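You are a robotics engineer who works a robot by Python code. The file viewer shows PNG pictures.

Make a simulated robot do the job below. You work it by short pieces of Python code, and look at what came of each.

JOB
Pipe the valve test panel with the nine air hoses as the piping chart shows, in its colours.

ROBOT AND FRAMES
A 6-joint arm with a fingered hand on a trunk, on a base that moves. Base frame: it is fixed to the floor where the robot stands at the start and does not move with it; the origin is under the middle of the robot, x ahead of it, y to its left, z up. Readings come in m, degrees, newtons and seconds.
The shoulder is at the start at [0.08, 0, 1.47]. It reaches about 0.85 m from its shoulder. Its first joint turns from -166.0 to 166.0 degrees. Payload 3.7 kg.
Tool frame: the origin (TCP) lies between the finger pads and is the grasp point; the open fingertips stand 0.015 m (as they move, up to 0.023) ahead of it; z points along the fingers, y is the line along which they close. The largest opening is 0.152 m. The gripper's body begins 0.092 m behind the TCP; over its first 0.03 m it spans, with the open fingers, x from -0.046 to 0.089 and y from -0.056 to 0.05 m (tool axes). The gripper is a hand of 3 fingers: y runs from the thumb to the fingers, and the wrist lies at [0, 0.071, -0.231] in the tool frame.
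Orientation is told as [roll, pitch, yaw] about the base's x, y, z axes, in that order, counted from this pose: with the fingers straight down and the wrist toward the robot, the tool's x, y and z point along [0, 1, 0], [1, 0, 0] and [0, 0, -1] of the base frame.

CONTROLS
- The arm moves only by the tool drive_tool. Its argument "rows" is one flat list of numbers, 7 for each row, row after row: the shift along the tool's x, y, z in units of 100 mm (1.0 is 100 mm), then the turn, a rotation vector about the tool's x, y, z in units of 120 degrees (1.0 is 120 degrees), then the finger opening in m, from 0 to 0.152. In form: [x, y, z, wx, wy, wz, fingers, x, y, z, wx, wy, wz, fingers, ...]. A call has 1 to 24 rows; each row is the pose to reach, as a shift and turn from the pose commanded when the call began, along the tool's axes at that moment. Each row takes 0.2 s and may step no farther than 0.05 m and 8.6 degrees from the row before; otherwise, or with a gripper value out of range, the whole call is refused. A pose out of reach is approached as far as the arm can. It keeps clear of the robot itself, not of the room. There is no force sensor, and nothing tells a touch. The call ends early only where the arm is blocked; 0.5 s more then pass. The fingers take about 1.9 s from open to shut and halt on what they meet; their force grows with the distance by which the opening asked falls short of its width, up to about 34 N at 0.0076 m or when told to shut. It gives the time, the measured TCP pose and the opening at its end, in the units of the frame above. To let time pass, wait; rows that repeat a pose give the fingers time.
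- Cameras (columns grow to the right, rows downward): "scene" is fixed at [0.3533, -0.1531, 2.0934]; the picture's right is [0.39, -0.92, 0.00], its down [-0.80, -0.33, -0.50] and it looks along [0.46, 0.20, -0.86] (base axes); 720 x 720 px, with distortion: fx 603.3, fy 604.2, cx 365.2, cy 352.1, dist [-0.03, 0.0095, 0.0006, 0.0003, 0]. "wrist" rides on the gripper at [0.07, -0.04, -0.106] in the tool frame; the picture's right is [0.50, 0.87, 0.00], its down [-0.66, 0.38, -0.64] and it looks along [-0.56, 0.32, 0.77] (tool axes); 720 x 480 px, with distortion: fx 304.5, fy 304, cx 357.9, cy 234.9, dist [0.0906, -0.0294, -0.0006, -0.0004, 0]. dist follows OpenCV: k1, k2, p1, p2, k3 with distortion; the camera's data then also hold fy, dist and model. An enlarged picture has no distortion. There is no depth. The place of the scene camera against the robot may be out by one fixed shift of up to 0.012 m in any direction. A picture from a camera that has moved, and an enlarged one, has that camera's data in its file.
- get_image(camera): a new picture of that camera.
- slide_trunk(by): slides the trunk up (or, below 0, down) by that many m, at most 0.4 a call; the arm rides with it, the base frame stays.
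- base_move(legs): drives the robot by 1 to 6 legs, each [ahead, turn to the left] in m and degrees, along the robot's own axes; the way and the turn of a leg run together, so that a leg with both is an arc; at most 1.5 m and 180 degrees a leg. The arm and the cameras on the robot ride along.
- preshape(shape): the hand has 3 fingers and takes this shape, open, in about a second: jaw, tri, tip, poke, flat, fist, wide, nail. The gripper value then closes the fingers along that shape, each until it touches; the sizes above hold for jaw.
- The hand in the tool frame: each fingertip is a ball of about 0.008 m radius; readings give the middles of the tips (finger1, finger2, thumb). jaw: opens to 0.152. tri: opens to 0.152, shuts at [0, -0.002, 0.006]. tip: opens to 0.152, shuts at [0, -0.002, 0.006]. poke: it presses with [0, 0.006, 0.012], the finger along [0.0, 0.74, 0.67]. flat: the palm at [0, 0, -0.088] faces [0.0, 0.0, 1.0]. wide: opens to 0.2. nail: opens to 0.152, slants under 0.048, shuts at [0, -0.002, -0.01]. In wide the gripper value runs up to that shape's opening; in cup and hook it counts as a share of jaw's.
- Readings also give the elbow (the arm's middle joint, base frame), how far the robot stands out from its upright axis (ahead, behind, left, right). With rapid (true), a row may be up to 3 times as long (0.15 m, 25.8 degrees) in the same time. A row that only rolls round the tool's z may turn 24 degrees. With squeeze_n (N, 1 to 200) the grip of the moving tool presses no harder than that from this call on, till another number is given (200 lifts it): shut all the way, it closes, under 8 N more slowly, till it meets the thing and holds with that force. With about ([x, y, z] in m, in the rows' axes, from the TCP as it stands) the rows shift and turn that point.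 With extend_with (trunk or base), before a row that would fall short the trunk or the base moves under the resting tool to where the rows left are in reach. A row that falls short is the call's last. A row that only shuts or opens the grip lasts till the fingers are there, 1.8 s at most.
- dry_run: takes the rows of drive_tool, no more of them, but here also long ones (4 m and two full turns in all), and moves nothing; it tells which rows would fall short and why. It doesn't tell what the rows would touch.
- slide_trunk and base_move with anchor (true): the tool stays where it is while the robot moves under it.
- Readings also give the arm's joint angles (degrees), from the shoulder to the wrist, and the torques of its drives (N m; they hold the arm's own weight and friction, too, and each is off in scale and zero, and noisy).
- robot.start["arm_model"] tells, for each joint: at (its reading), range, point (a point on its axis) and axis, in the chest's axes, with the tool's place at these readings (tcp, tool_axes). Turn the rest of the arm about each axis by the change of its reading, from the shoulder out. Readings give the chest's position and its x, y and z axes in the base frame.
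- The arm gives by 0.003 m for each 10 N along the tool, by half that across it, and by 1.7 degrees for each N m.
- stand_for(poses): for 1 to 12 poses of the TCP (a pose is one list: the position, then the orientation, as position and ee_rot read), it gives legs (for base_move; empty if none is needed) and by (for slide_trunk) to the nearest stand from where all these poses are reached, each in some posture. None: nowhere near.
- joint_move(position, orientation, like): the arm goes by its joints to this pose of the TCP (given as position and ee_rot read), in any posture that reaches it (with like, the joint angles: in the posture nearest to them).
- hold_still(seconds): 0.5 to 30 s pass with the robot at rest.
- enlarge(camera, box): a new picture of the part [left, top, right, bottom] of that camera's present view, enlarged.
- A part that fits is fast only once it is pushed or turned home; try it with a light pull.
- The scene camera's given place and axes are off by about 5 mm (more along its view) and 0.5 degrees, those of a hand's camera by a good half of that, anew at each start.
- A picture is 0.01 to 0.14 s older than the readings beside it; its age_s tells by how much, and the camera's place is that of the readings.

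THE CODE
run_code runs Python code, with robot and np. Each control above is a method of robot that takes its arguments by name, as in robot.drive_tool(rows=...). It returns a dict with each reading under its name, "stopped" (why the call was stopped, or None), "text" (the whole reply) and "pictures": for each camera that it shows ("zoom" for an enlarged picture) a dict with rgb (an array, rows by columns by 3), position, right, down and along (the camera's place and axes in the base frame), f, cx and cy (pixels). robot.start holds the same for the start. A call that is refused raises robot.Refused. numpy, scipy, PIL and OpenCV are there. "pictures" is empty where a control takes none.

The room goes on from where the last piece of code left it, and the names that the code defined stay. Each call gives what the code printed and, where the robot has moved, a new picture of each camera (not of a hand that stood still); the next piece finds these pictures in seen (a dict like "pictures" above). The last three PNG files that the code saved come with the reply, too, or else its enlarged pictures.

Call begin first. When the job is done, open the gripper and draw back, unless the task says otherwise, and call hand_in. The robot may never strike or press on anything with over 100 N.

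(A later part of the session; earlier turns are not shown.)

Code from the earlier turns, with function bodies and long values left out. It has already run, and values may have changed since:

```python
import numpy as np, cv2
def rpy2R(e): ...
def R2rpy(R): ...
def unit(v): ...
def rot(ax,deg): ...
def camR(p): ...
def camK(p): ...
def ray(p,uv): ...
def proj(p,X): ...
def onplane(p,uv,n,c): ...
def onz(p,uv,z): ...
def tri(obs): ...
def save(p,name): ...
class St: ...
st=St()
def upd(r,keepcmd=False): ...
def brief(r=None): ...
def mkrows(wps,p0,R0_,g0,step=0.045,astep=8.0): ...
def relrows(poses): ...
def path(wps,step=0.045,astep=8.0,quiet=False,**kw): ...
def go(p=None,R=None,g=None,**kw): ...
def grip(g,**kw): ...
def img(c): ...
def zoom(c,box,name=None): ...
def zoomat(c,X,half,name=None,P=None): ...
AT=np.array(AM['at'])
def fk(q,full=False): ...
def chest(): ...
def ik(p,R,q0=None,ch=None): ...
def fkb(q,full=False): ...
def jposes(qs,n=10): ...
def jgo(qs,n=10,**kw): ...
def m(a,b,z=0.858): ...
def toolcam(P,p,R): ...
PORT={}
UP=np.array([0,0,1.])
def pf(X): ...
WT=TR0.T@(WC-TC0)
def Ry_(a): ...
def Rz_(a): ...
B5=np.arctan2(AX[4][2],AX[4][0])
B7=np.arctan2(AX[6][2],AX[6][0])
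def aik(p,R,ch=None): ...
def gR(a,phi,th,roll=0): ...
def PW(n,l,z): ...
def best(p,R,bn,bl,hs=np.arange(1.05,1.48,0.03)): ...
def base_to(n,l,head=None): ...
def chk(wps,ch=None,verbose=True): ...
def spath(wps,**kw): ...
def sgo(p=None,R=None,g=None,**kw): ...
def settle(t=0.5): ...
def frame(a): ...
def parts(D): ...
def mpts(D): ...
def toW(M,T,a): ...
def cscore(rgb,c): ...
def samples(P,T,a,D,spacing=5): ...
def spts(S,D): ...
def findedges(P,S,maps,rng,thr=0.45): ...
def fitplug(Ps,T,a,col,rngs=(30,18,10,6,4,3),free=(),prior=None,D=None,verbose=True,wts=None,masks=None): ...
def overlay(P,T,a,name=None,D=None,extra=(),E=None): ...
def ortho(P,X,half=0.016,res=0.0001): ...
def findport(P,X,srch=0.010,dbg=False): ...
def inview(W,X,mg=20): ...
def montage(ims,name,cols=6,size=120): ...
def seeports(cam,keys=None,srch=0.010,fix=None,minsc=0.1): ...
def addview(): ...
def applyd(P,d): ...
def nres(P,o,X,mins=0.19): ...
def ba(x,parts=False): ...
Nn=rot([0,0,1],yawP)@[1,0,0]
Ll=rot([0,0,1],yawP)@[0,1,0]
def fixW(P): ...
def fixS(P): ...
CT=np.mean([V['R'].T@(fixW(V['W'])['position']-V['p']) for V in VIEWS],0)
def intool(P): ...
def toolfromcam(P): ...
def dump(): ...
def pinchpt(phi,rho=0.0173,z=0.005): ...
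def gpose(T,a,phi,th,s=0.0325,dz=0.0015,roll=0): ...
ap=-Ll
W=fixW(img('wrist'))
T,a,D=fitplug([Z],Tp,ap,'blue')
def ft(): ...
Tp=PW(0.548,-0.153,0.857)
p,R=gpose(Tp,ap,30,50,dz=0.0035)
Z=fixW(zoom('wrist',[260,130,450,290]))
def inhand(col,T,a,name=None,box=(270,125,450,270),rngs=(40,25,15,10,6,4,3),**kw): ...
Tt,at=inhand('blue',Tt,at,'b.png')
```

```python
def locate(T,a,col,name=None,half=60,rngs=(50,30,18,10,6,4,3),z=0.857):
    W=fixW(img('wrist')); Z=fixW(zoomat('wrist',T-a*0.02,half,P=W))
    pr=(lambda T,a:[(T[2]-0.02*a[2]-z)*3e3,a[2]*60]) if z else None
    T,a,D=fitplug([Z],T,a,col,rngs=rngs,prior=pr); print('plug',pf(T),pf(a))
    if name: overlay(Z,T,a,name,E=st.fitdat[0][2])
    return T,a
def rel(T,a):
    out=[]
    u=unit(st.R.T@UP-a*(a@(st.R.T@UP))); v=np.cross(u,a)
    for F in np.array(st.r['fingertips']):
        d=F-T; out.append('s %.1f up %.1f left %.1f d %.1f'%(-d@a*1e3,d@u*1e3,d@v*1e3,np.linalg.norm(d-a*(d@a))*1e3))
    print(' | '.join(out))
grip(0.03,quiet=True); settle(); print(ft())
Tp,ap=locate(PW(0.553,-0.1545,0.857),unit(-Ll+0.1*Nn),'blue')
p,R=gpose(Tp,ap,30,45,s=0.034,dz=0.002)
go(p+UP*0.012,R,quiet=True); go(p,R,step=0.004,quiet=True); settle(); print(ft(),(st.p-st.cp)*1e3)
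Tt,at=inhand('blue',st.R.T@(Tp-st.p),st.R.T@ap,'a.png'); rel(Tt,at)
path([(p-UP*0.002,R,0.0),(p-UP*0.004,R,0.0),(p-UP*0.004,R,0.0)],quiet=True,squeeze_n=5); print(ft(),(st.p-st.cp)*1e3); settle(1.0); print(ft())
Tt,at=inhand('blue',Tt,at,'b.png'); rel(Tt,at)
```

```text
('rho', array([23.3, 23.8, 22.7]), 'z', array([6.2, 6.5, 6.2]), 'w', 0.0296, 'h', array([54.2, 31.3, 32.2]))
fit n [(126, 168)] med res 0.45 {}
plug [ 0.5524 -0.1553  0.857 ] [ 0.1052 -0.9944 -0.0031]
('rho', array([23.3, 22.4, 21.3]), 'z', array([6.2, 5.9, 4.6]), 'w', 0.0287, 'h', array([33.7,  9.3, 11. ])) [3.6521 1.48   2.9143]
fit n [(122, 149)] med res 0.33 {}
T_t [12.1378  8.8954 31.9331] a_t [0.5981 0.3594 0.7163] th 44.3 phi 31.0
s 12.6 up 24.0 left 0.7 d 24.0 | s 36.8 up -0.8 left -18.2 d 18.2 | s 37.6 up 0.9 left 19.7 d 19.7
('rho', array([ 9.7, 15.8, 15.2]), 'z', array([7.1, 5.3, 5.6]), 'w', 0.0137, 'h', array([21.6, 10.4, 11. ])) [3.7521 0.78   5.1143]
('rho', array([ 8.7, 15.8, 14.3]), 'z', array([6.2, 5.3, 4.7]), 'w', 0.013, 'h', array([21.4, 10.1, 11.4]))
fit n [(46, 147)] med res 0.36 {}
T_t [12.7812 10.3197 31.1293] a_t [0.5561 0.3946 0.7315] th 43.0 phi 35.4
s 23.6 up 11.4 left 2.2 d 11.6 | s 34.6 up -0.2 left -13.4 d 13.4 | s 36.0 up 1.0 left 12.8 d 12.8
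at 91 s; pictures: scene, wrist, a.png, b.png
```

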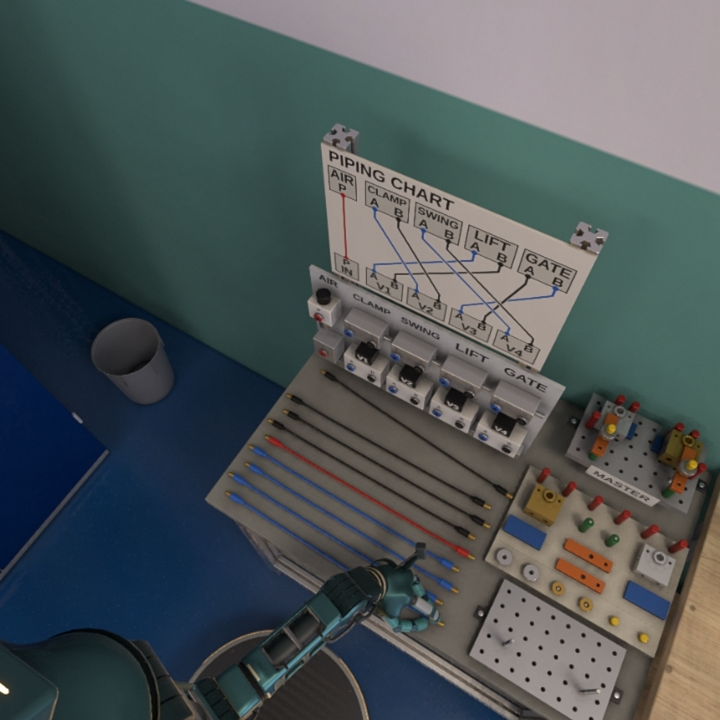

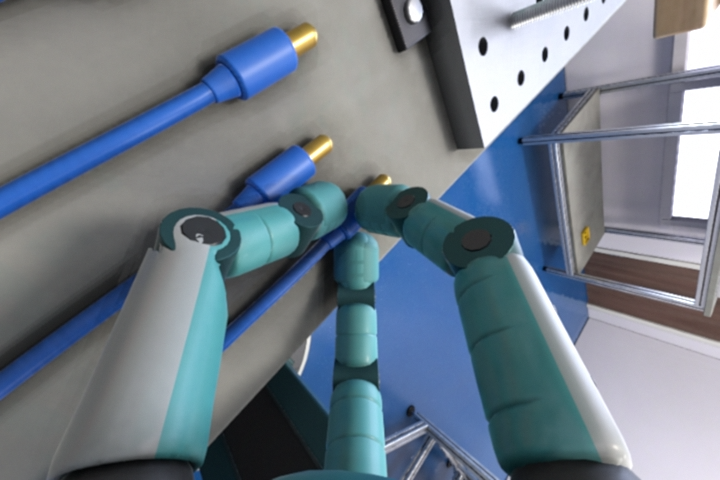

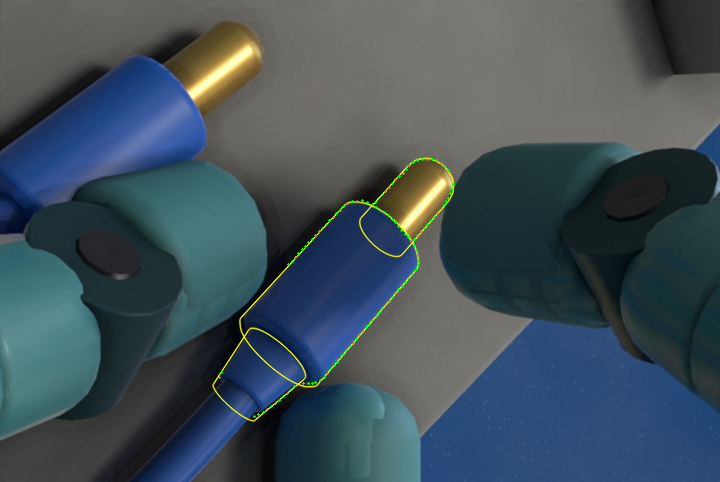

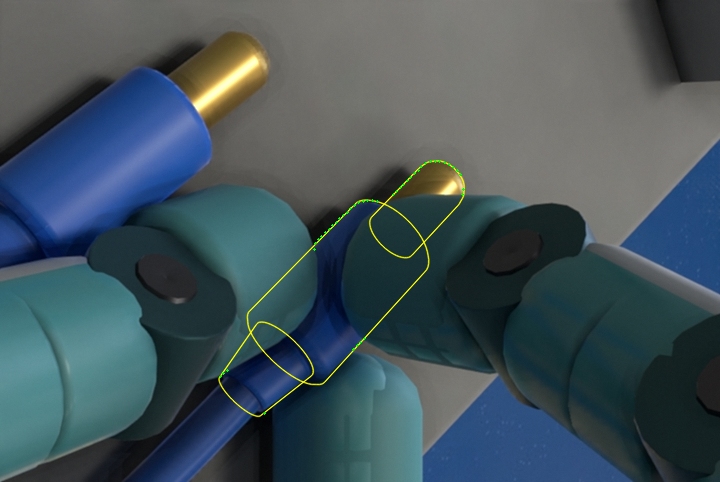

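```python
go(st.cp+UP*0.012,step=0.004,quiet=True); print(ft(),(st.p-st.cp)*1e3)
Tt,at=inhand('blue',Tt,at,'a.png'); rel(Tt,at)
go(st.cp+UP*0.025,step=0.005,quiet=True); settle(); print(ft())
Tt,at=inhand('blue',Tt,at,'b.png'); rel(Tt,at)
Zs=zoomat('scene',st.p,60,'c.png')
```

```text
('rho', array([ 5.4, 15.1, 15.3]), 'z', array([4.4, 4.9, 4.9]), 'w', 0.0129, 'h', array([25.8, 16.5, 16.2])) [ 0.2521  0.78   -1.4857]
fit n [(58, 144)] med res 0.40 {}
T_t [10.7104  8.845  33.949 ] a_t [0.5319 0.3697 0.7618] th 40.4 phi 34.8
s 28.0 up 12.7 left 0.2 d 12.7 | s 35.2 up 2.7 left -12.7 d 13.0 | s 36.9 up 2.2 left 13.4 d 13.6
('rho', array([ 4.5, 15.1, 13.1]), 'z', array([5.4, 4.9, 5.3]), 'w', 0.0115, 'h', array([51.4, 43.3, 44. ]))
fit n [(61, 141)] med res 0.28 {}
T_t [ 8.7576  8.9348 37.6712] a_t [0.539  0.3398 0.7707] th 39.6 phi 32.2
s 29.7 up 14.8 left 2.6 d 15.0 | s 37.4 up 5.8 left -10.7 d 12.1 | s 36.9 up 6.6 left 14.0 d 15.4
at 94 s; pictures: scene, wrist, a.png, b.png, c.png
```

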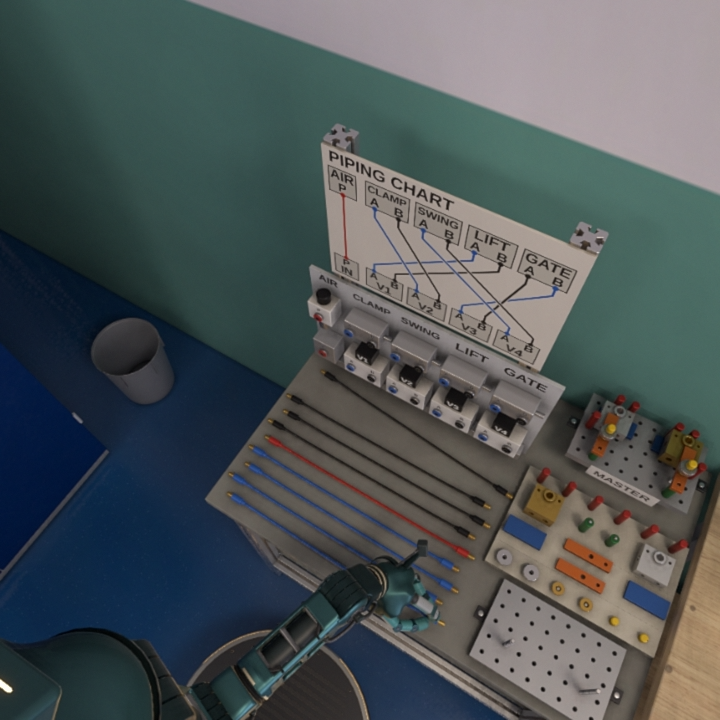

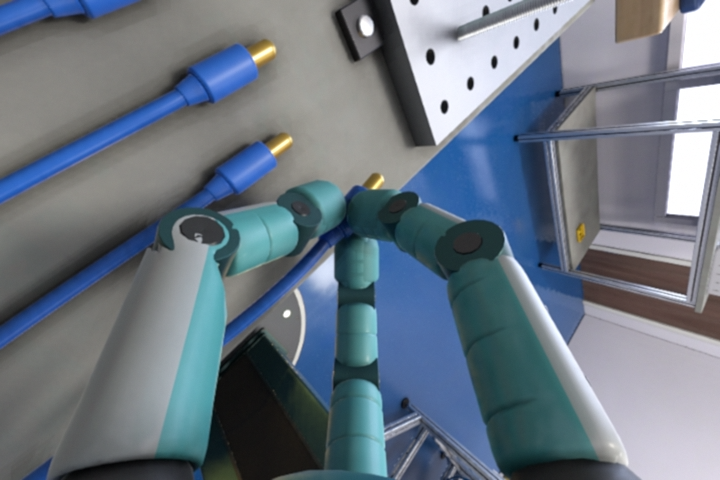

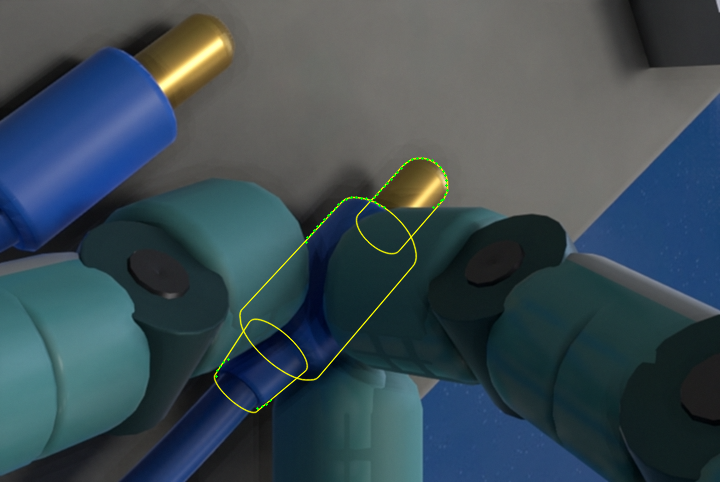

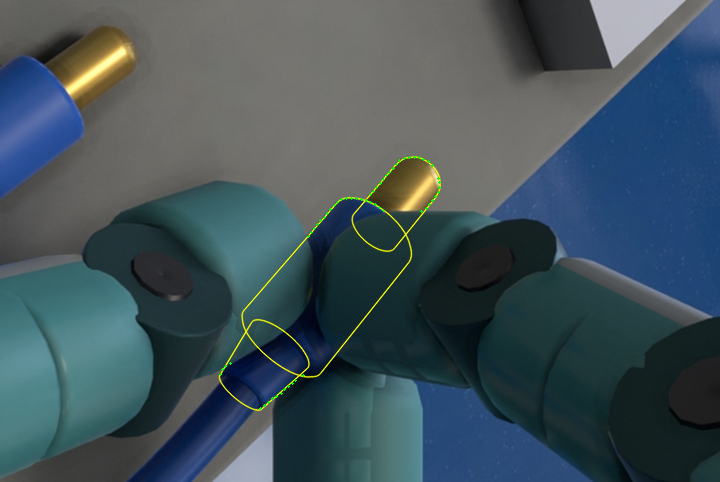

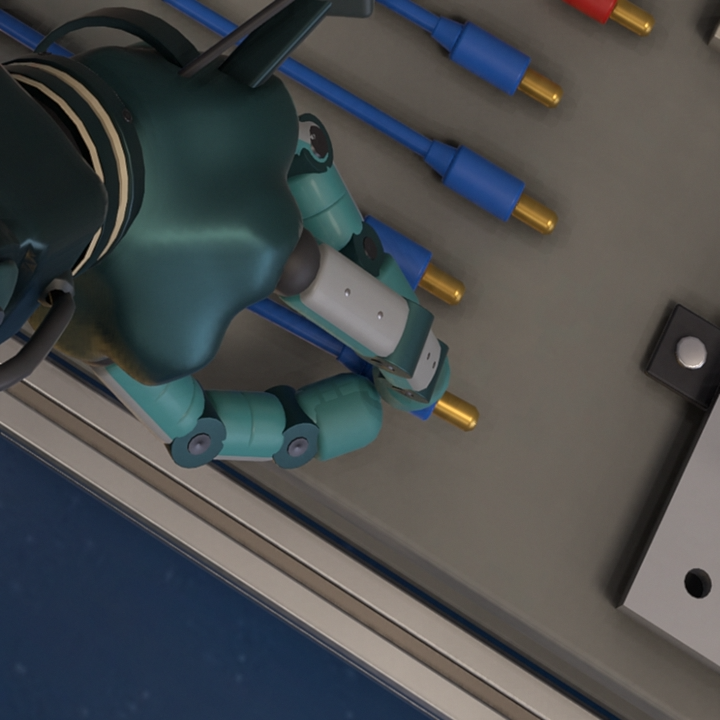

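```python
def tipuv(P,near=None):
    m=(cscore(P['rgb'],'brass')>0.5).astype(np.uint8); n,lab,stt,cen=cv2.connectedComponentsWithStats(m)
    return [(np.round(cen[i],1),stt[i,4]) for i in range(1,n) if stt[i,4]>100]
for i in range(3):
    settle(3); print(ft()); Tt,at=inhand('blue',Tt,at,rngs=(10,6,4,3)); print(proj(st.fitdat[0][0],Tt))
overlay(st.fitdat[0][0],Tt,at,'a.png')
```

```text
('rho', array([ 4.5, 15.3, 13.1]), 'z', array([4.1, 6.1, 5.3]), 'w', 0.0116, 'h', array([52.3, 42.7, 44. ]))
fit n [(65, 144)] med res 0.28 {}
T_t [10.0047  8.6747 37.0145] a_t [0.5701 0.3351 0.7502] th 41.4 phi 30.4
[428.3909 163.8936]
('rho', array([ 4.5, 15.3, 13.1]), 'z', array([4.1, 6.1, 5.3]), 'w', 0.0112, 'h', array([52.3, 42.7, 44. ]))
fit n [(63, 141)] med res 0.26 {}
T_t [ 9.2495  8.6571 37.5922] a_t [0.5549 0.3346 0.7617] th 40.4 phi 31.1
[425.4684 165.7549]
('rho', array([ 4.5, 15.3, 13.1]), 'z', array([4.1, 6.1, 5.3]), 'w', 0.0116, 'h', array([52.3, 42.7, 44. ]))
fit n [(66, 141)] med res 0.28 {}
T_t [ 9.2929  8.2375 37.4529] a_t [0.555  0.3229 0.7666] th 40.0 phi 30.2
[423.3933 164.7813]
at 103 s; pictures: scene, wrist, a.png
```

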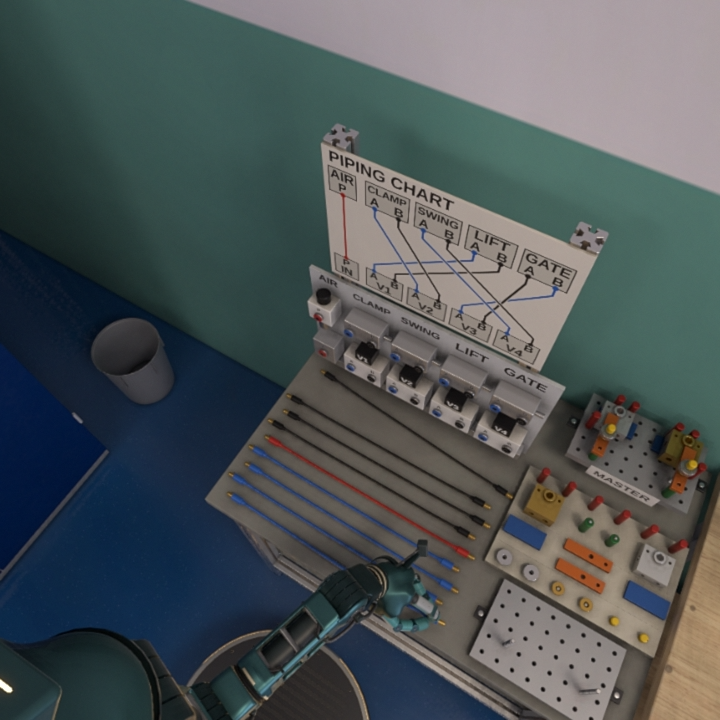

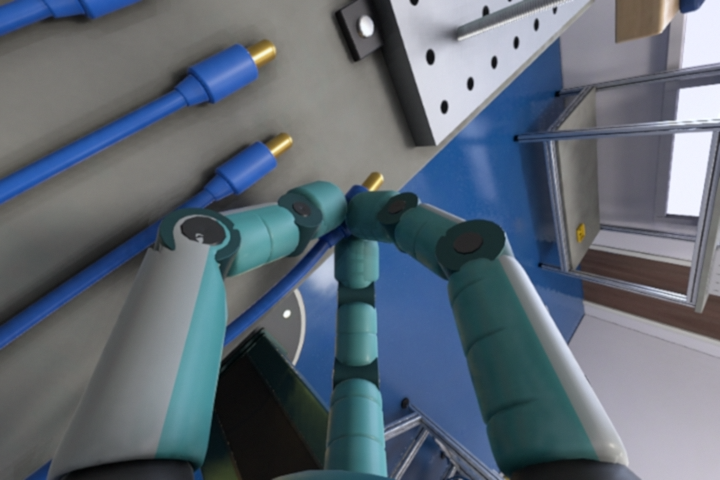

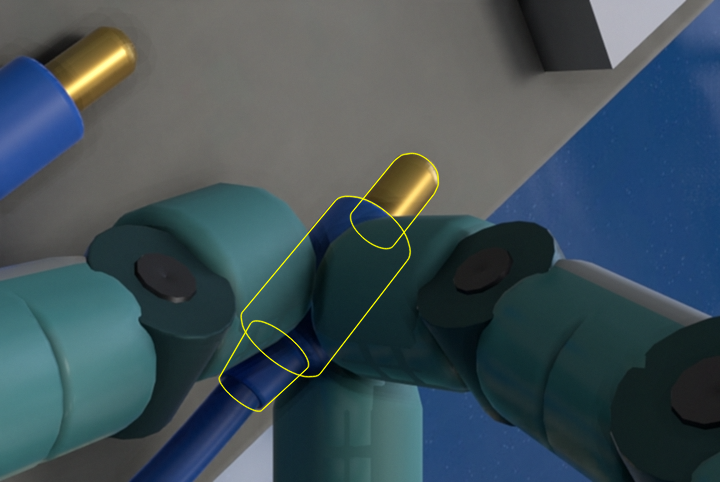

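```python
sgo(st.cp+UP*0.11+Ll*0.025,step=0.015); settle(); print(ft())
Tt,at=inhand('blue',Tt,at,'a.png',rngs=(20,10,6,4,3)); rel(Tt,at)
Zs=fixS(zoom('scene',[200,440,480,700],'b.png'))
```

```text
t 104.7 p [ 0.5295 -0.1773  1.0101] rpy [40.6, -20.4, -159.5] w 0.0112 q [11.7, -9.3, 0.0, 122.7, -7.1, -74.3, 117.6] stop None
  err [-0.1639 -1.9715 -1.5857] mm 0.47 deg
('rho', array([ 4.5, 15.3, 13.1]), 'z', array([4.1, 6.1, 5.3]), 'w', 0.0112, 'h', array([160.1, 150.5, 151.8]))
fit n [(41, 136)] med res 0.26 {}
T_t [ 7.0249 11.0488 43.3814] a_t [0.5928 0.3265 0.7362] th 42.6 phi 28.8
s 33.7 up 21.3 left 6.1 d 22.2 | s 40.2 up 11.4 left -7.0 d 13.4 | s 39.8 up 12.7 left 18.1 d 22.1
at 105 s; pictures: scene, wrist, a.png, b.png
```

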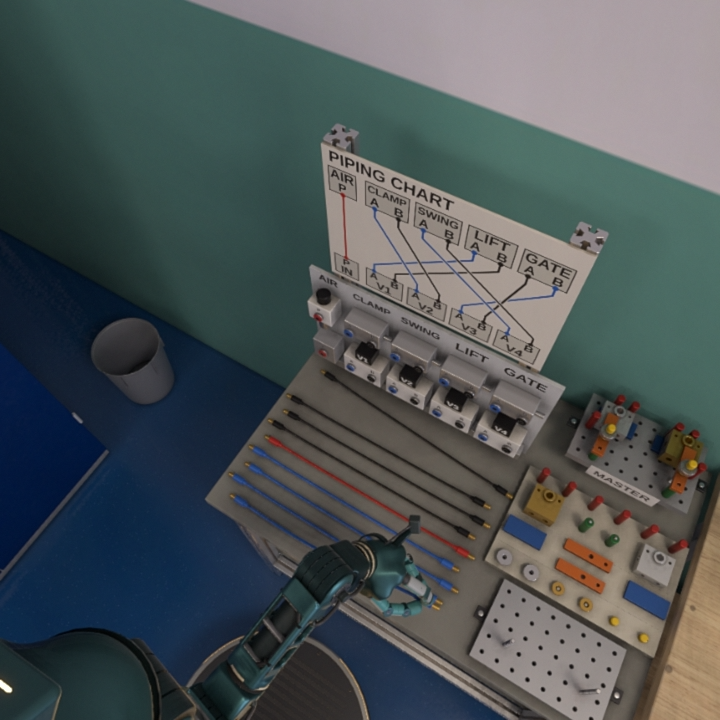

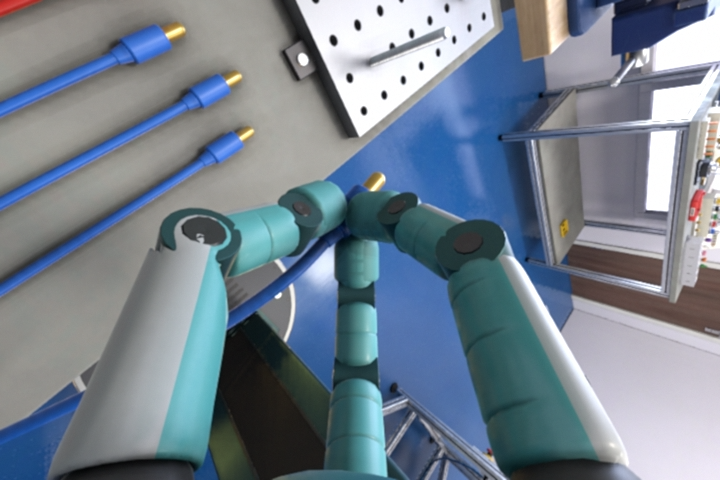

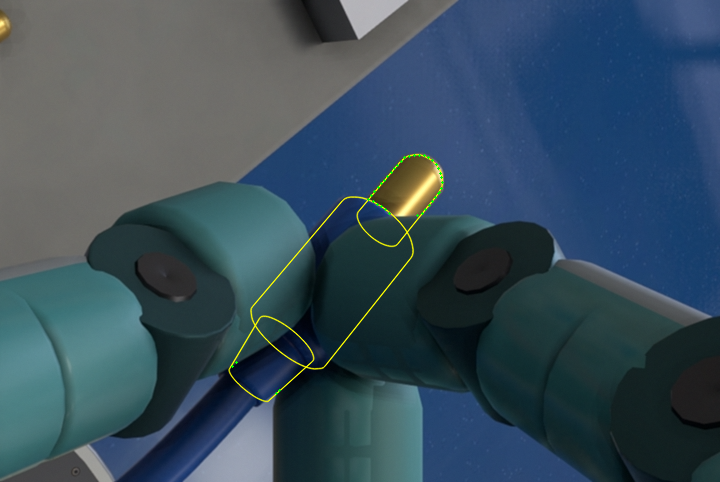

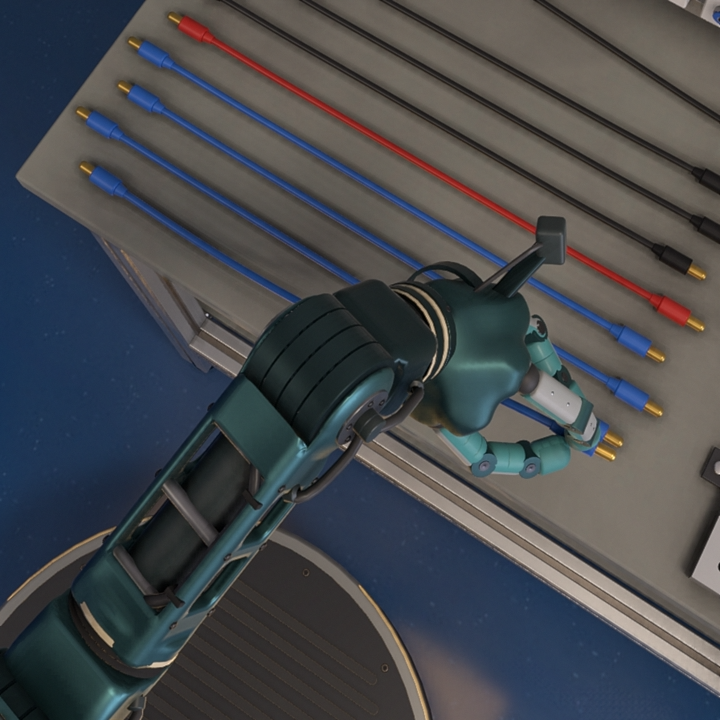

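```python
W=fixW(img('wrist'))
pts=np.array([pf(onplane(W,uv,Nn,0.553)) for uv in [(340,234),(300,268),(260,298),(230,321),(80,402),(0,439)]]); print(pts)
from scipy.optimize import minimize
def rod(p0,d0,p1=None,d1=None,Lg=0.12,L=0.415,N=24,init=None,mp=0.0):
    # bending + gravity, table at 0.853; p0,d0: start point and tangent; optional far clamp; panel coords
    ds=L/N
    def pts(x):
        t=x.reshape(N,3); t=t/np.linalg.norm(t,axis=1,keepdims=True); return t,p0+np.cumsum(t*ds,0)
    def E(x):
        X=x.reshape(N,3); nr=np.linalg.norm(X,axis=1,keepdims=True); t,P=pts(x)
        k=np.diff(t,axis=0); e=0.5*(k**2).sum()/ds+((t[0]-d0)**2).sum()/ds
        gt=np.zeros_like(t); gt[1:]+=k/ds; gt[:-1]-=k/ds; gt[0]+=2*(t[0]-d0)/ds
        gP=np.zeros_like(P); w=np.full(N,ds/Lg**3); w[-1]+=mp/Lg**3; e+=(w*P[:,2]).sum(); gP[:,2]+=w
        pen=np.clip(0.853-P[:,2],0,None); e+=1e5*(pen**2).sum(); gP[:,2]-=2e5*pen
        if p1 is not None:
            e+=1e5*((P[-1]-p1)**2).sum()+((t[-1]-d1)**2).sum()/ds; gP[-1]+=2e5*(P[-1]-p1); gt[-1]+=2*(t[-1]-d1)/ds
        gt+=np.cumsum(gP[::-1],0)[::-1]*ds
        g=(gt-t*(gt*t).sum(1,keepdims=True))/nr
        return e,g.ravel()
    s=minimize(E,init.ravel(),jac=True,method='L-BFGS-B',options=dict(maxiter=4000,maxfun=8000,ftol=1e-13)); return np.vstack([p0,pts(s.x)[1]])
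for Lg in (0.08,0.1,0.13,0.16,0.2):
    P=rod(np.array([0.553,-0.086,0.999]),unit([0,1,0.05]),Lg=Lg,init=np.tile([0,1,-0.3],(24,1)),mp=0.1)
    print(Lg,np.interp(pts[:,1],P[:,1],P[:,2]))
```

```text
[[ 0.553  -0.0899  1.0124]
 [ 0.553  -0.0688  1.0106]
 [ 0.553  -0.051   1.0068]
 [ 0.553  -0.0385  1.0044]
 [ 0.553   0.0147  0.9749]
 [ 0.553   0.0453  0.954 ]]
0.08 [0.999  0.9961 0.9862 0.9755 0.9084 0.8801]
0.1 [0.999  0.9972 0.9906 0.9834 0.9349 0.9053]
0.13 [0.999  0.9981 0.9939 0.9892 0.9571 0.9338]
0.16 [0.999  0.9987 0.9961 0.9931 0.9724 0.9563]
0.2 [0.999  0.999  0.9975 0.9955 0.9811 0.9691]
at 105 s; pictures: none, as the robot has not moved
```

```python
CON={'P':('AIR','red'),'1A':('LA','blue'),'1B':('LB','black'),'2A':('CA','blue'),'2B':('CB','black'),'3A':('GB','blue'),'3B':('GA','black'),'4A':('SA','blue'),'4B':('SB','black')}
LOOP={}
for lo,(hi,c) in CON.items():
    A=pf(PORT[lo])-[0.033,0,0]; B=pf(PORT[hi])-[0.033,0,0]; d=unit(B-A+[0,1e-3,0]); t=np.linspace(0,np.pi,24)
    init=np.outer(np.cos(t),[-1,0,0])+np.outer(np.sin(t),d)
    LOOP[lo]=rod(A,np.array([-1.,0,0]),B,np.array([1.,0,0]),Lg=0.135,init=init); P=LOOP[lo]
    print(lo,hi,'nmin %.3f zmin %.3f'%(P[:,0].min(),P[:,2].min()),P[[4,8,12,16,20]].round(3).tolist())
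def handspheres(rho=0.02):
    S=[]
    for az in (30,150,270):
        e=np.array([np.cos(np.radians(az)),np.sin(np.radians(az)),0]); z=np.array([0,0,1.])
        k=[(rho,0.005),(rho+0.016,-0.012),(0.046+0.4*(rho-0.012),-0.042),(0.04,-0.088)]
        for (a,b),(c,d) in zip(k,k[1:]):
            for s in (0,0.33,0.66): S.append((e*(a+(c-a)*s)+z*(b+(d-b)*s),0.010))
        S.append((e*0.03+z*-0.108,0.024))
    S+=[(np.array([0,0,-0.12]),0.04),(np.array([0,0.015,-0.16]),0.042),(np.array([0,0.045,-0.2]),0.045),(WT,0.052),(CT+np.array([0.004,-0.002,-0.006]),0.016),(np.array([0.05,-0.025,-0.125]),0.012)]
    return np.array([s[0] for s in S]),np.array([s[1] for s in S])
def dens(P,k=4): return np.vstack([P[:-1]+(P[1:]-P[:-1])*s for s in np.arange(k)/k])
def clear(p,R,P,rho=0.02):
    C,r=handspheres(rho); Cw=pf(p+C@R.T); return (np.linalg.norm(Cw[:,None]-dens(P)[None],axis=2)-r[:,None]-0.003).min()
def inspose(k,phi,th,roll=0,back=0.0):
    R=gR(Nn,phi,th,roll); return PORT[k]-Nn*(0.0215+back)-R@pinchpt(phi)+R@np.zeros(3),R
for phi in (30,270):
  for roll in (0,-45,45):
    print('phi',phi,'roll',roll)
    for k in CON:
        c={lo:min(clear(*inspose(k,phi,40,roll,b),LOOP[lo]) for b in (0,0.03)) for lo in CON if lo!=k}
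        print('  ',k,{a:int(v*1000) for a,v in c.items() if v<0.003})
```

```text
P AIR nmin 0.686 zmin 0.933 [[0.786, 0.324, 0.935], [0.719, 0.324, 0.943], [0.686, 0.324, 1.001], [0.721, 0.324, 1.058], [0.785, 0.324, 1.082]]
1A LA nmin 0.722 zmin 0.945 [[0.788, 0.236, 0.945], [0.738, 0.19, 0.954], [0.722, 0.131, 0.984], [0.742, 0.082, 1.027], [0.789, 0.053, 1.067]]
1B LB nmin 0.722 zmin 0.945 [[0.788, 0.184, 0.945], [0.738, 0.138, 0.954], [0.722, 0.079, 0.984], [0.742, 0.03, 1.027], [0.789, 0.001, 1.067]]
2A CA nmin 0.697 zmin 0.937 [[0.786, 0.153, 0.939], [0.724, 0.179, 0.944], [0.697, 0.222, 0.987], [0.727, 0.251, 1.041], [0.786, 0.256, 1.074]]
2B CB nmin 0.697 zmin 0.937 [[0.786, 0.101, 0.939], [0.723, 0.127, 0.944], [0.697, 0.171, 0.987], [0.727, 0.199, 1.041], [0.786, 0.204, 1.074]]
3A GB nmin 0.707 zmin 0.941 [[0.786, 0.033, 0.941], [0.729, -0.003, 0.948], [0.707, -0.056, 0.984], [0.733, -0.096, 1.032], [0.787, -0.111, 1.07]]
3B GA nmin 0.690 zmin 0.935 [[0.786, -0.01, 0.937], [0.72, -0.025, 0.943], [0.69, -0.051, 0.996], [0.723, -0.066, 1.052], [0.786, -0.065, 1.08]]
4A SA nmin 0.722 zmin 0.945 [[0.788, -0.045, 0.945], [0.738, 0.001, 0.954], [0.722, 0.06, 0.984], [0.742, 0.109, 1.027], [0.789, 0.139, 1.067]]
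4B SB nmin 0.722 zmin 0.945 [[0.788, -0.097, 0.945], [0.738, -0.051, 0.954], [0.722, 0.008, 0.984], [0.742, 0.058, 1.027], [0.789, 0.087, 1.067]]
phi 30 roll 0
   P {}
   1A {'P': 0, '2A': -27, '2B': -8}
   1B {'1A': 0, '2A': -5, '2B': -27}
   2A {'1A': 0, '1B': 0, '2B': -4, '4A': -22}
   2B {'1A': -27, '1B': 0, '4A': -27, '4B': -22}
   3A {'1A': -15, '1B': -27, '4A': -1, '4B': -26}
   3B {'1A': -8, '1B': -15, '4A': 0, '4B': -1}
   4A {'1B': -9, '3A': -10, '3B': -37, '4B': 0}
   4B {'3A': -28, '3B': -3}
phi 30 roll -45
   P {}
   1A {'P': -31}
   1B {'P': -3, '1A': -5, '2A': -19}
   2A {'1A': 1, '1B': -5, '2B': -20}
   2B {'1A': -5, '1B': 1, '2A': -7, '4A': -5}
   3A {'1A': -26, '1B': -5, '2B': -6, '4A': -42, '4B': -5}
   3B {'1A': -38, '1B': -26, '3A': -8, '4A': -10, '4B': -42}
   4A {'1B': -37, '3B': -9, '4B': -9}
   4B {'3A': -3, '3B': -17, '4A': -3}
phi 30 roll 45
   P {'1A': -3, '2A': -29, '2B': -33, '4A': -6}
   1A {'1B': -14, '2B': -12, '4A': -33, '4B': -19}
   1B {'1A': -27, '2A': -9, '4A': -34, '4B': -34}
   2A {'1A': -27, '1B': -27, '2B': -9, '3A': 1, '3B': -17, '4A': -26, '4B': -34}
   2B {'1A': -6, '1B': -27, '3A': -35, '3B': -39, '4A': -5, '4B': -26}
   3A {'1B': -6, '3B': -21, '4A': 1, '4B': -5}
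   3B {'3A': -32, '4A': -5, '4B': 1}
   4A {'3A': -10, '4B': -5}
   4B {}
phi 270 roll 0
   P {'2A': -4}
   1A {'2A': -43, '2B': -9}
   1B {'1A': 0, '2B': -43, '4A': -8}
   2A {'1A': -3, '1B': 0, '4A': -15, '4B': -7}
   2B {'1A': -27, '1B': -3, '4A': -27, '4B': -15}
   3A {'1A': -15, '1B': -27, '4A': 0, '4B': -26}
   3B {'1B': -15, '4A': 0, '4B': 0}
   4A {'3A': -9, '3B': -35, '4B': 0}
   4B {'3A': -29, '3B': 2}
phi 270 roll -45
   P {}
   1A {'P': -42}
   1B {'P': 1, '1A': -5, '2A': -15}
   2A {'1A': 1, '1B': -5, '2B': -16}
   2B {'1A': -5, '1B': 1, '2A': -7, '4A': -9}
   3A {'1A': -26, '1B': -5, '2B': -6, '4A': -34, '4B': -9}
   3B {'1A': -23, '1B': -26, '3A': -8, '4A': -17, '4B': -34}
   4A {'1B': -22, '3B': -9, '4B': -17}
   4B {'3A': -9, '3B': -27, '4A': -3}
phi 270 roll 45
   P {'2A': -34}
   1A {'1B': -3, '2B': -37}
   1B {'1A': -17, '2A': -9, '4A': -22}
   2A {'1A': -33, '1B': -17, '2B': -9, '4A': -26, '4B': -23}
   2B {'1A': -5, '1B': -33, '3A': -5, '4A': -5, '4B': -26}
   3A {'1B': -5, '3B': -19, '4A': 1, '4B': -5}
   3B {'3A': -31, '4A': -5, '4B': 1}
   4A {'3A': -5, '4B': -5}
   4B {}
at 105 s; pictures: none, as the robot has not moved
```

```python
TT0=np.array([0.0095,0.0086,0.0365]); AT0=unit([0.555,0.325,0.766])
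def Rfor(at,a,roll=0):
    th=np.degrees(np.arccos(at[2])); ph=np.degrees(np.arctan2(at[1],at[0])); return gR(a,ph,th,roll)
def plugpose(X,a,Tt,at,roll=0):
    R=Rfor(at,a,roll); return X-R@Tt,R
def yawdir(deg): return rot(UP,deg)@Nn
Tt,at=TT0.copy(),AT0.copy()
wps=[plugpose(PW(0.57,-0.24,1.04),yawdir(-85),Tt,at)+(None,),plugpose(PW(0.66,-0.21,1.04),yawdir(-50),Tt,at)+(None,),plugpose(PW(0.76,-0.11,1.0),yawdir(-10),Tt,at)+(None,),plugpose(PORT['4A']-Nn*0.05+UP*0.01,Nn,Tt,at)+(None,)]
chk(wps); spath(wps,step=0.02,astep=5); settle(); print(ft())
Z=zoom('wrist',[270,110,480,250],'a.png')
Zs=zoomat('scene',st.p+st.R@Tt,60,'b.png')
```

```text
margin 19.7 jump 7.1 [ 26.  27.   0.  63.  42. -84.  16.]
t 111.6 p [ 0.7846 -0.1687  0.9689] rpy [46.0, -22.9, -77.4] w 0.0002 q [25.7, 26.7, 0.0, 62.9, 41.9, -84.0, 15.8] stop None
  err [-0.519   2.1204 -1.7045] mm 0.27 deg
('rho', array([7.2, 7.7, 7.9]), 'z', array([7.1, 6. , 6.7]), 'w', 0.0002, 'h', array([117.8, 109.9, 109.1]))
at 112 s; pictures: scene, wrist, a.png, b.png
```

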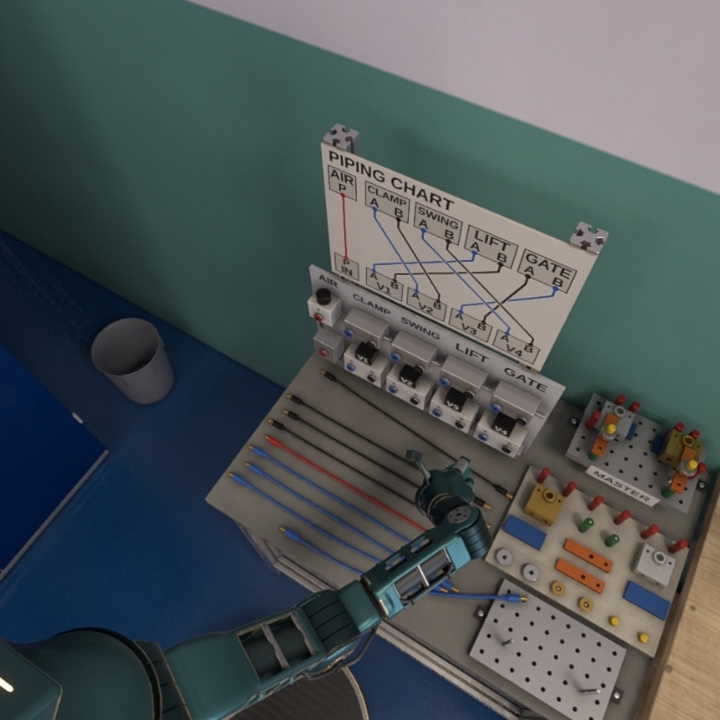

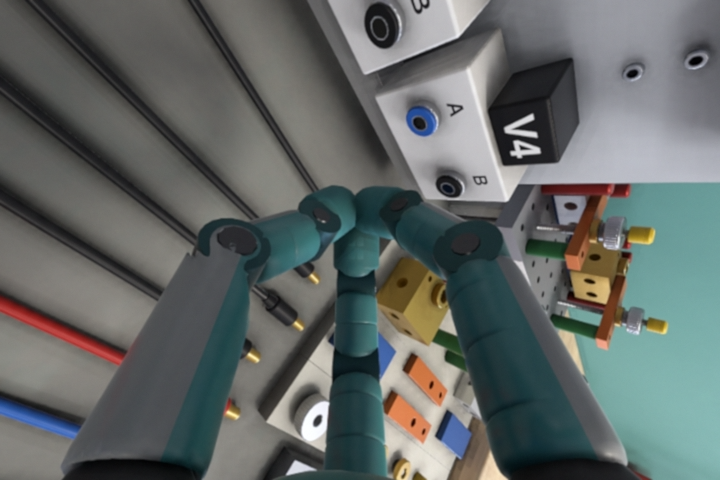

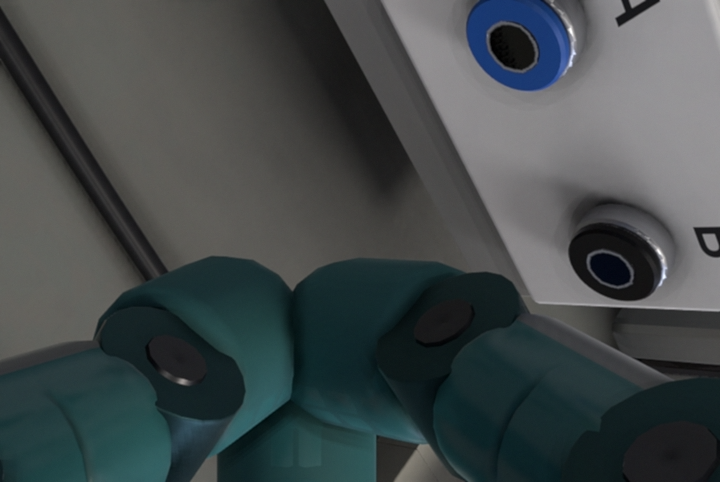

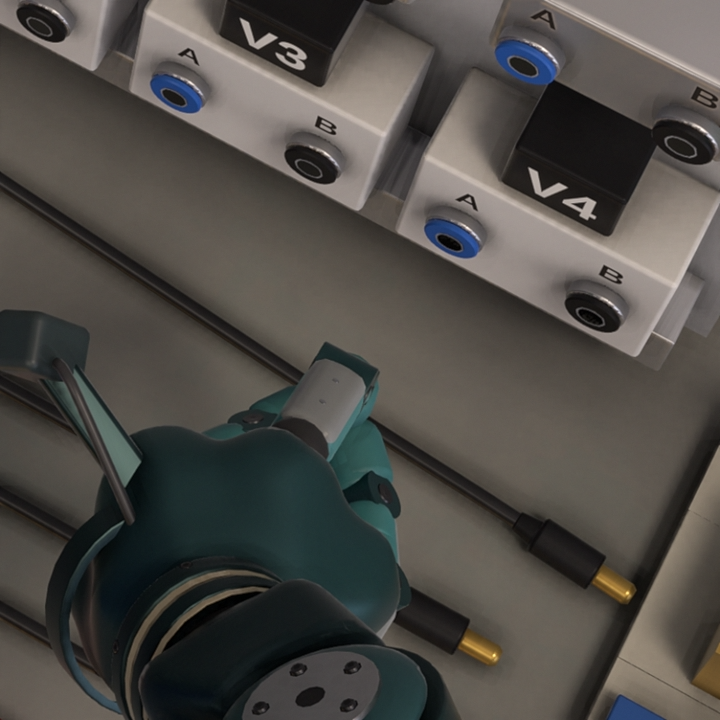

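```python
Zs=fixS(zoom('scene',[440,470,700,720],'a.png'))
def pitchdir(yaw,droop): return yawdir(yaw)*np.cos(np.radians(droop))-UP*np.sin(np.radians(droop))
def row(name,X,a,phi,th,roll=0,bn=0.18):
    R=gR(a,phi,th,roll); s=''
    for bl in (-0.2,-0.1,0,0.1,0.2,0.3,0.4,0.5):
        b=best(X,R,bn,bl,np.arange(1.17,1.48,0.03)); s+=(f'{b[0]:3.0f}@{b[1]:.2f}({b[2][6]:4.0f}) ' if len(b)>2 else '      -        ')
    print(f'{name:14s}',phi,s)
for phi in (30,270):
    row('drag near',PW(0.55,0.32,0.86),yawdir(90),phi,45); row('drag far',PW(0.8,0.32,0.86),yawdir(90),phi,45)
    row('edge near',PW(0.55,0.42,0.85),pitchdir(90,15),phi,35); row('edge far',PW(0.8,0.42,0.85),pitchdir(90,15),phi,35)
    for l in (-0.116,0.09,0.32):
        row(f'lo {l}',PW(0.86,l,0.95),Nn,phi,35); row(f'lo-45 {l}',PW(0.86,l,0.95),Nn,phi,35,-45); row(f'2nd {l}',PW(0.46,l,0.83),pitchdir(180,25),phi,35); row(f'up {l}',PW(0.86,l,1.09),Nn,phi,35)
```

```text
drag near      30  27@1.35(  -2)  29@1.44( -13)  20@1.47( -21)  10@1.47( -30)   3@1.47( -45)   1@1.47( -62)   8@1.47( -76)   4@1.41( -86) 
drag far       30       -              -              -              -              -              -              -              -        
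edge near      30       -         20@1.32(   6)  22@1.44( -12)  21@1.47( -17)  10@1.47( -26)   4@1.47( -41)   2@1.47( -58)   8@1.47( -72) 
edge far       30       -              -              -              -              -              -              -              -        
lo -0.116      30  57@1.47(  32)  50@1.47(  20)  40@1.47(   6)  35@1.41(   2)  23@1.29(   3)       -              -              -        
lo-45 -0.116   30  51@1.44(  56)  54@1.47(  43)  55@1.47(  28)  55@1.44(  13)  48@1.38(   1)  41@1.29(  -7)       -              -        
2nd -0.116     30  15@1.47(-102)  23@1.47(-118)  34@1.47(-134)  24@1.47(-148)  16@1.47(-156)  12@1.44(-160)   3@1.17( 169)       -        
up -0.116      30  33@1.47(  51)  27@1.47(  40)  22@1.47(  29)  21@1.47(  17)  24@1.44(   0)       -              -              -        
lo 0.09        30  59@1.38(  65)  59@1.44(  49)  56@1.47(  32)  51@1.47(  20)  42@1.47(   7)  35@1.41(   3)  22@1.29(   5)       -        
lo-45 0.09     30  37@1.29(  73)  43@1.38(  66)  52@1.44(  57)  54@1.47(  44)  55@1.47(  29)  55@1.44(  13)  47@1.38(   2)  40@1.29(  -7) 
2nd 0.09       30  17@1.44( -76)  14@1.47( -87)  15@1.47(-101)  22@1.47(-117)  33@1.47(-133)  25@1.47(-147)  16@1.47(-156)  10@1.44(-162) 
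up 0.09        30  51@1.47(  69)  41@1.47(  61)  34@1.47(  51)  27@1.47(  41)  23@1.47(  30)  21@1.47(  17)  24@1.44(   3)       -        
lo 0.32        30       -         50@1.23(  82)  58@1.35(  70)  59@1.41(  56)  56@1.44(  41)  53@1.47(  24)  47@1.47(  11)  36@1.44(   2) 
lo-45 0.32     30       -              -         32@1.23(  74)  41@1.38(  71)  48@1.44(  61)  52@1.47(  49)  55@1.47(  33)  54@1.44(  18) 
2nd 0.32       30       -         -5@1.26( -73)  12@1.41( -75)  16@1.47( -83)  14@1.47( -96)  19@1.47(-112)  30@1.47(-128)  29@1.47(-143) 
up 0.32        30       -         49@1.38(  82)  54@1.47(  71)  44@1.47(  63)  36@1.47(  54)  29@1.47(  44)  24@1.47(  33)  21@1.47(  22) 
drag near      270  70@1.29( 102)  61@1.38(  81)  46@1.41(  76)  29@1.47(  59)  13@1.47(  55)   6@1.47(  38) -10@1.41(  48) -23@1.32(  58) 
drag far       270       -              -         36@1.17(  97)  26@1.23(  84)  17@1.23(  77)   6@1.17(  80)       -              -        
edge near      270  54@1.23( 113)  63@1.29( 109)  63@1.38(  87)  49@1.44(  72)  33@1.47(  63)  16@1.47(  58)   6@1.47(  47)  -9@1.41(  53) 
edge far       270       -              -              -         36@1.17(  99)  28@1.23(  86)  18@1.23(  81)   7@1.17(  86)       -        
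lo -0.116      270  64@1.35(-100)  34@1.35( 138)  66@1.35(  95)  71@1.32(  99)  66@1.26( 104)  49@1.17( 104)       -              -        
lo-45 -0.116   270  46@1.35(-126)  55@1.35(-116)  68@1.35(  41)  69@1.32(  52)  72@1.26(  62)  64@1.17(  68)       -              -        
2nd -0.116     270 -18@1.44(  15)  -2@1.47(  -2) -14@1.44( -20) -10@1.41( -33)  -5@1.35( -42) -14@1.20( -72)       -              -        
up -0.116      270  55@1.47(-117)  11@1.47( 161)  62@1.47( 109)  72@1.47(  94)  64@1.41( 101)  55@1.26( 115)       -              -        
lo 0.09        270  66@1.29( -99)  70@1.35( -88)  64@1.35( -99)  22@1.35( 150)  66@1.35(  96)  70@1.32( 100)  67@1.26( 105)  51@1.17( 106) 
lo-45 0.09     270  45@1.29(-127)  53@1.35(-119)  46@1.35(-126)  52@1.35(  59)  67@1.35(  41)  68@1.32(  53)  71@1.26(  63)  66@1.17(  69) 
2nd 0.09       270 -14@1.35(  49) -15@1.41(  33) -17@1.44(  16)  -3@1.47(  -1) -15@1.44( -19) -11@1.41( -33)  -8@1.35( -45) -10@1.23( -62) 
up 0.09        270  66@1.41(-106)  70@1.47( -98)  56@1.47(-116)   4@1.47( 168)  61@1.47( 111)  72@1.47(  95)  66@1.41( 102)  55@1.26( 117) 
lo 0.32        270       -         47@1.17(-103)  65@1.26(-103)  72@1.32( -98)  66@1.35( -95)  41@1.35(-131)  64@1.35( 100)  71@1.35(  89) 
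lo-45 0.32     270       -              -         42@1.26(-130)  48@1.35(-115)  47@1.35(-125)  47@1.35(  53)  63@1.35(  40)  68@1.35(  39) 
2nd 0.32       270       -        -13@1.20(  70) -15@1.32(  56)  -9@1.41(  32) -14@1.44(  20)  -2@1.47(   2) -18@1.44( -15) -17@1.41( -33) 
up 0.32        270       -         53@1.26(-114)  63@1.41(-100)  71@1.47( -94)  62@1.47(-108)  15@1.47(-157)  53@1.47( 119)  68@1.47(  99)
at 112 s; pictures: a.png
```

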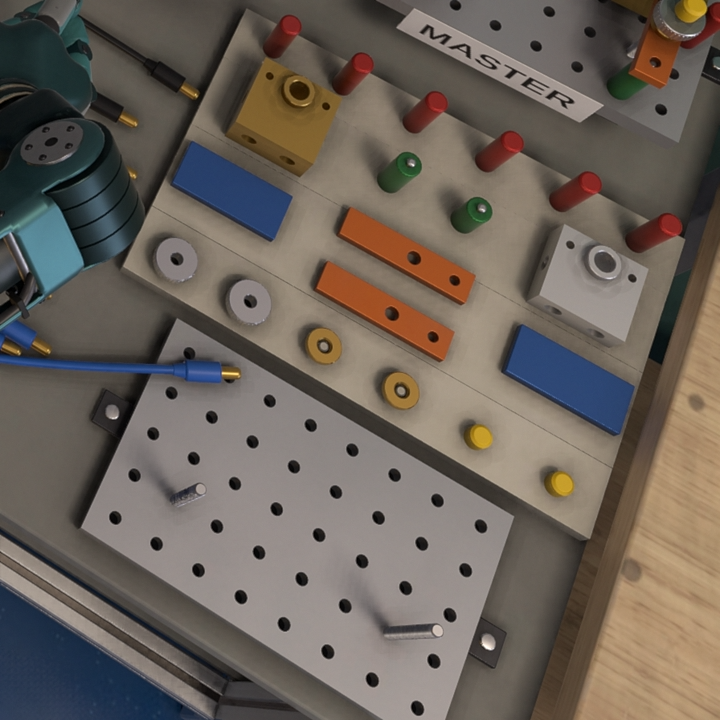

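```python
lib8 = r'''
BOX=[((0.512,-0.62,0.80),(1.10,0.373,0.850)),   # bench top
     ((0.8965,-0.145,0.918),(0.97,0.345,0.975)),((0.8965,-0.145,1.06),(0.97,0.35,1.115)), # blocks
     ((0.905,-0.11,0.975),(0.97,0.24,1.005)),((0.905,0.30,1.0),(0.97,0.34,1.14)),
     ((0.94,-0.16,0.85),(1.05,0.36,1.55)),
     ((0.70,-0.6,0.85),(0.95,-0.175,0.87)),((0.72,-0.6,0.85),(0.95,-0.185,0.925)),((0.5,-0.6,0.85),(0.69,-0.2,0.87)),((0.55,-0.3,0.85),(0.6,-0.25,0.96))]
def boxd(P):
    d=np.full(len(P),9.)
    for lo,hi in BOX:
        v=np.maximum(np.array(lo)-P,P-np.array(hi)); d=np.minimum(d,np.linalg.norm(np.clip(v,0,None),axis=1)+np.minimum(v.max(1),0))
    return d
HC,HR=handspheres(0.02)
def armspheres(q,ch):
    p,R,pts=fk(q,True); pts=pts@ch[1].T+ch[0]; w=pts[4]
    C=[pts[1]+(pts[2]-pts[1])*s for s in (0.5,0.75,1)]+[pts[3]+(w-pts[3])*s for s in (0,0.33,0.66)]
    return np.array(C),np.array([0.06,0.06,0.06,0.055,0.05,0.05])
def evalpath(poses,ch,q0=None):
    q=None if q0 is None else np.array(q0); mm=99; jump=0; cl=9; ca=9; qs=[]
    for p,R,g in poses:
        s=aik(p,R,ch)
        if not s: return None
        q1,mg=(min(s,key=lambda t:np.abs(t[0]-q).sum()) if q is not None else s[0])
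        if q is not None: jump=max(jump,np.abs(q1-q).max())
        q=q1; mm=min(mm,mg); qs.append(q)
        cl=min(cl,(boxd(pf(p+HC@R.T))-HR).min()); C,r=armspheres(q,ch); ca=min(ca,(boxd(pf(C))-r).min())
    return dict(m=round(mm,1),jump=round(jump,1),hand=round(cl*1e3),arm=round(ca*1e3),q=np.round(q),q5=round(min(abs(x[5]+AT[5]*0-(AT[5]-np.degrees(B7-B5))) for x in qs),1))
def chat(h=None,n=None,l=None):
    cp,cR=chest(); c=pf(cp)
    return PW(c[0] if n is None else n,c[1] if l is None else l,c[2] if h is None else h),cR
def heights(wps,start=True,n=None,l=None,hs=np.arange(1.17,1.471,0.05)):
    poses=mkrows(wps,st.cp,st.cR,st.g,0.03,6) if start else mkrows(wps,wps[0][0],wps[0][1],0.03,0.03,6)
    for h in hs: print('  h %.2f'%h,evalpath(poses,chat(h,n,l)))
def chk(wps,ch=None,verbose=True,hand=-4):
    e=evalpath(mkrows(wps,st.cp,st.cR,st.g,0.02,4),ch or chest(),st.q)
    ok=e is not None and e['m']>1 and e['jump']<30 and e['hand']>=hand and e['arm']>10
    if verbose or not ok: print('chk',e)
    return ok
def spath(wps,hand=-4,**kw):
    if chk(wps,verbose=False,hand=hand): return path(wps,**kw)
    raise RuntimeError('path not feasible')
def jwps(p,R,n=14,via=None):
    s=aik(p,R); q1=max(s,key=lambda t:t[1]-(30 if t[0][5]>10 else 0))[0]
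    return [(a,b,None) for a,b in jposes(([via] if via is not None else [])+[q1],n)][:-1]+[(np.array(p),R,None)]
def trunk(h,anchor=True):
    by=float(h-st.r['chest position'][2])
    if abs(by)<0.005: return
    cp,cR=st.cp.copy(),st.cR.copy()
    r=robot.slide_trunk(by=by,anchor=anchor); upd(r)
    if r['stopped']: print('!!',r['stopped'])
    if anchor and np.linalg.norm(st.p-cp)>0.005: print('anchor drift',(st.p-cp)*1e3)
'''
open('lib8.py','w').write(lib8); exec(lib8)
print(AT[5]-np.degrees(B7-B5))
sgo(PW(0.72,0.0,1.05),gR(Nn,30,35),0.03,quiet=True)
Sx=fixS(img('scene')); 
Zs=fixS(zoom('scene',[260,500,380,620],'a.png'))
print(pf(onz(Sx,(281,529),0.857)),pf(onz(Sx,(298,539),0.857)))
w=jwps(PW(0.58,0.22,0.97),gR(yawdir(90),270,45)); print([(np.round(pf(p),2).tolist()) for p,R,g in w]); chk(w)
```

```text
-0.00215128858589253
[0.5432 0.2058 0.857 ] [0.5444 0.1652 0.857 ]
[[0.72, 0.02, 1.04], [0.71, 0.03, 1.02], [0.71, 0.05, 1.01], [0.7, 0.07, 1.0], [0.69, 0.09, 0.99], [0.68, 0.1, 0.99], [0.67, 0.12, 0.98], [0.66, 0.13, 0.97], [0.65, 0.15, 0.97], [0.63, 0.17, 0.97], [0.62, 0.18, 0.97], [0.61, 0.19, 0.97], [0.59, 0.21, 0.97], [0.58, 0.22, 0.97]]
chk {'m': np.float64(13.5), 'jump': np.float64(2.0), 'hand': 93, 'arm': 187, 'q': array([  12.,    8.,    0.,   78.,   84., -101.,   85.]), 'q5': np.float64(97.3)}
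at 113 s; pictures: scene, wrist, a.png
```

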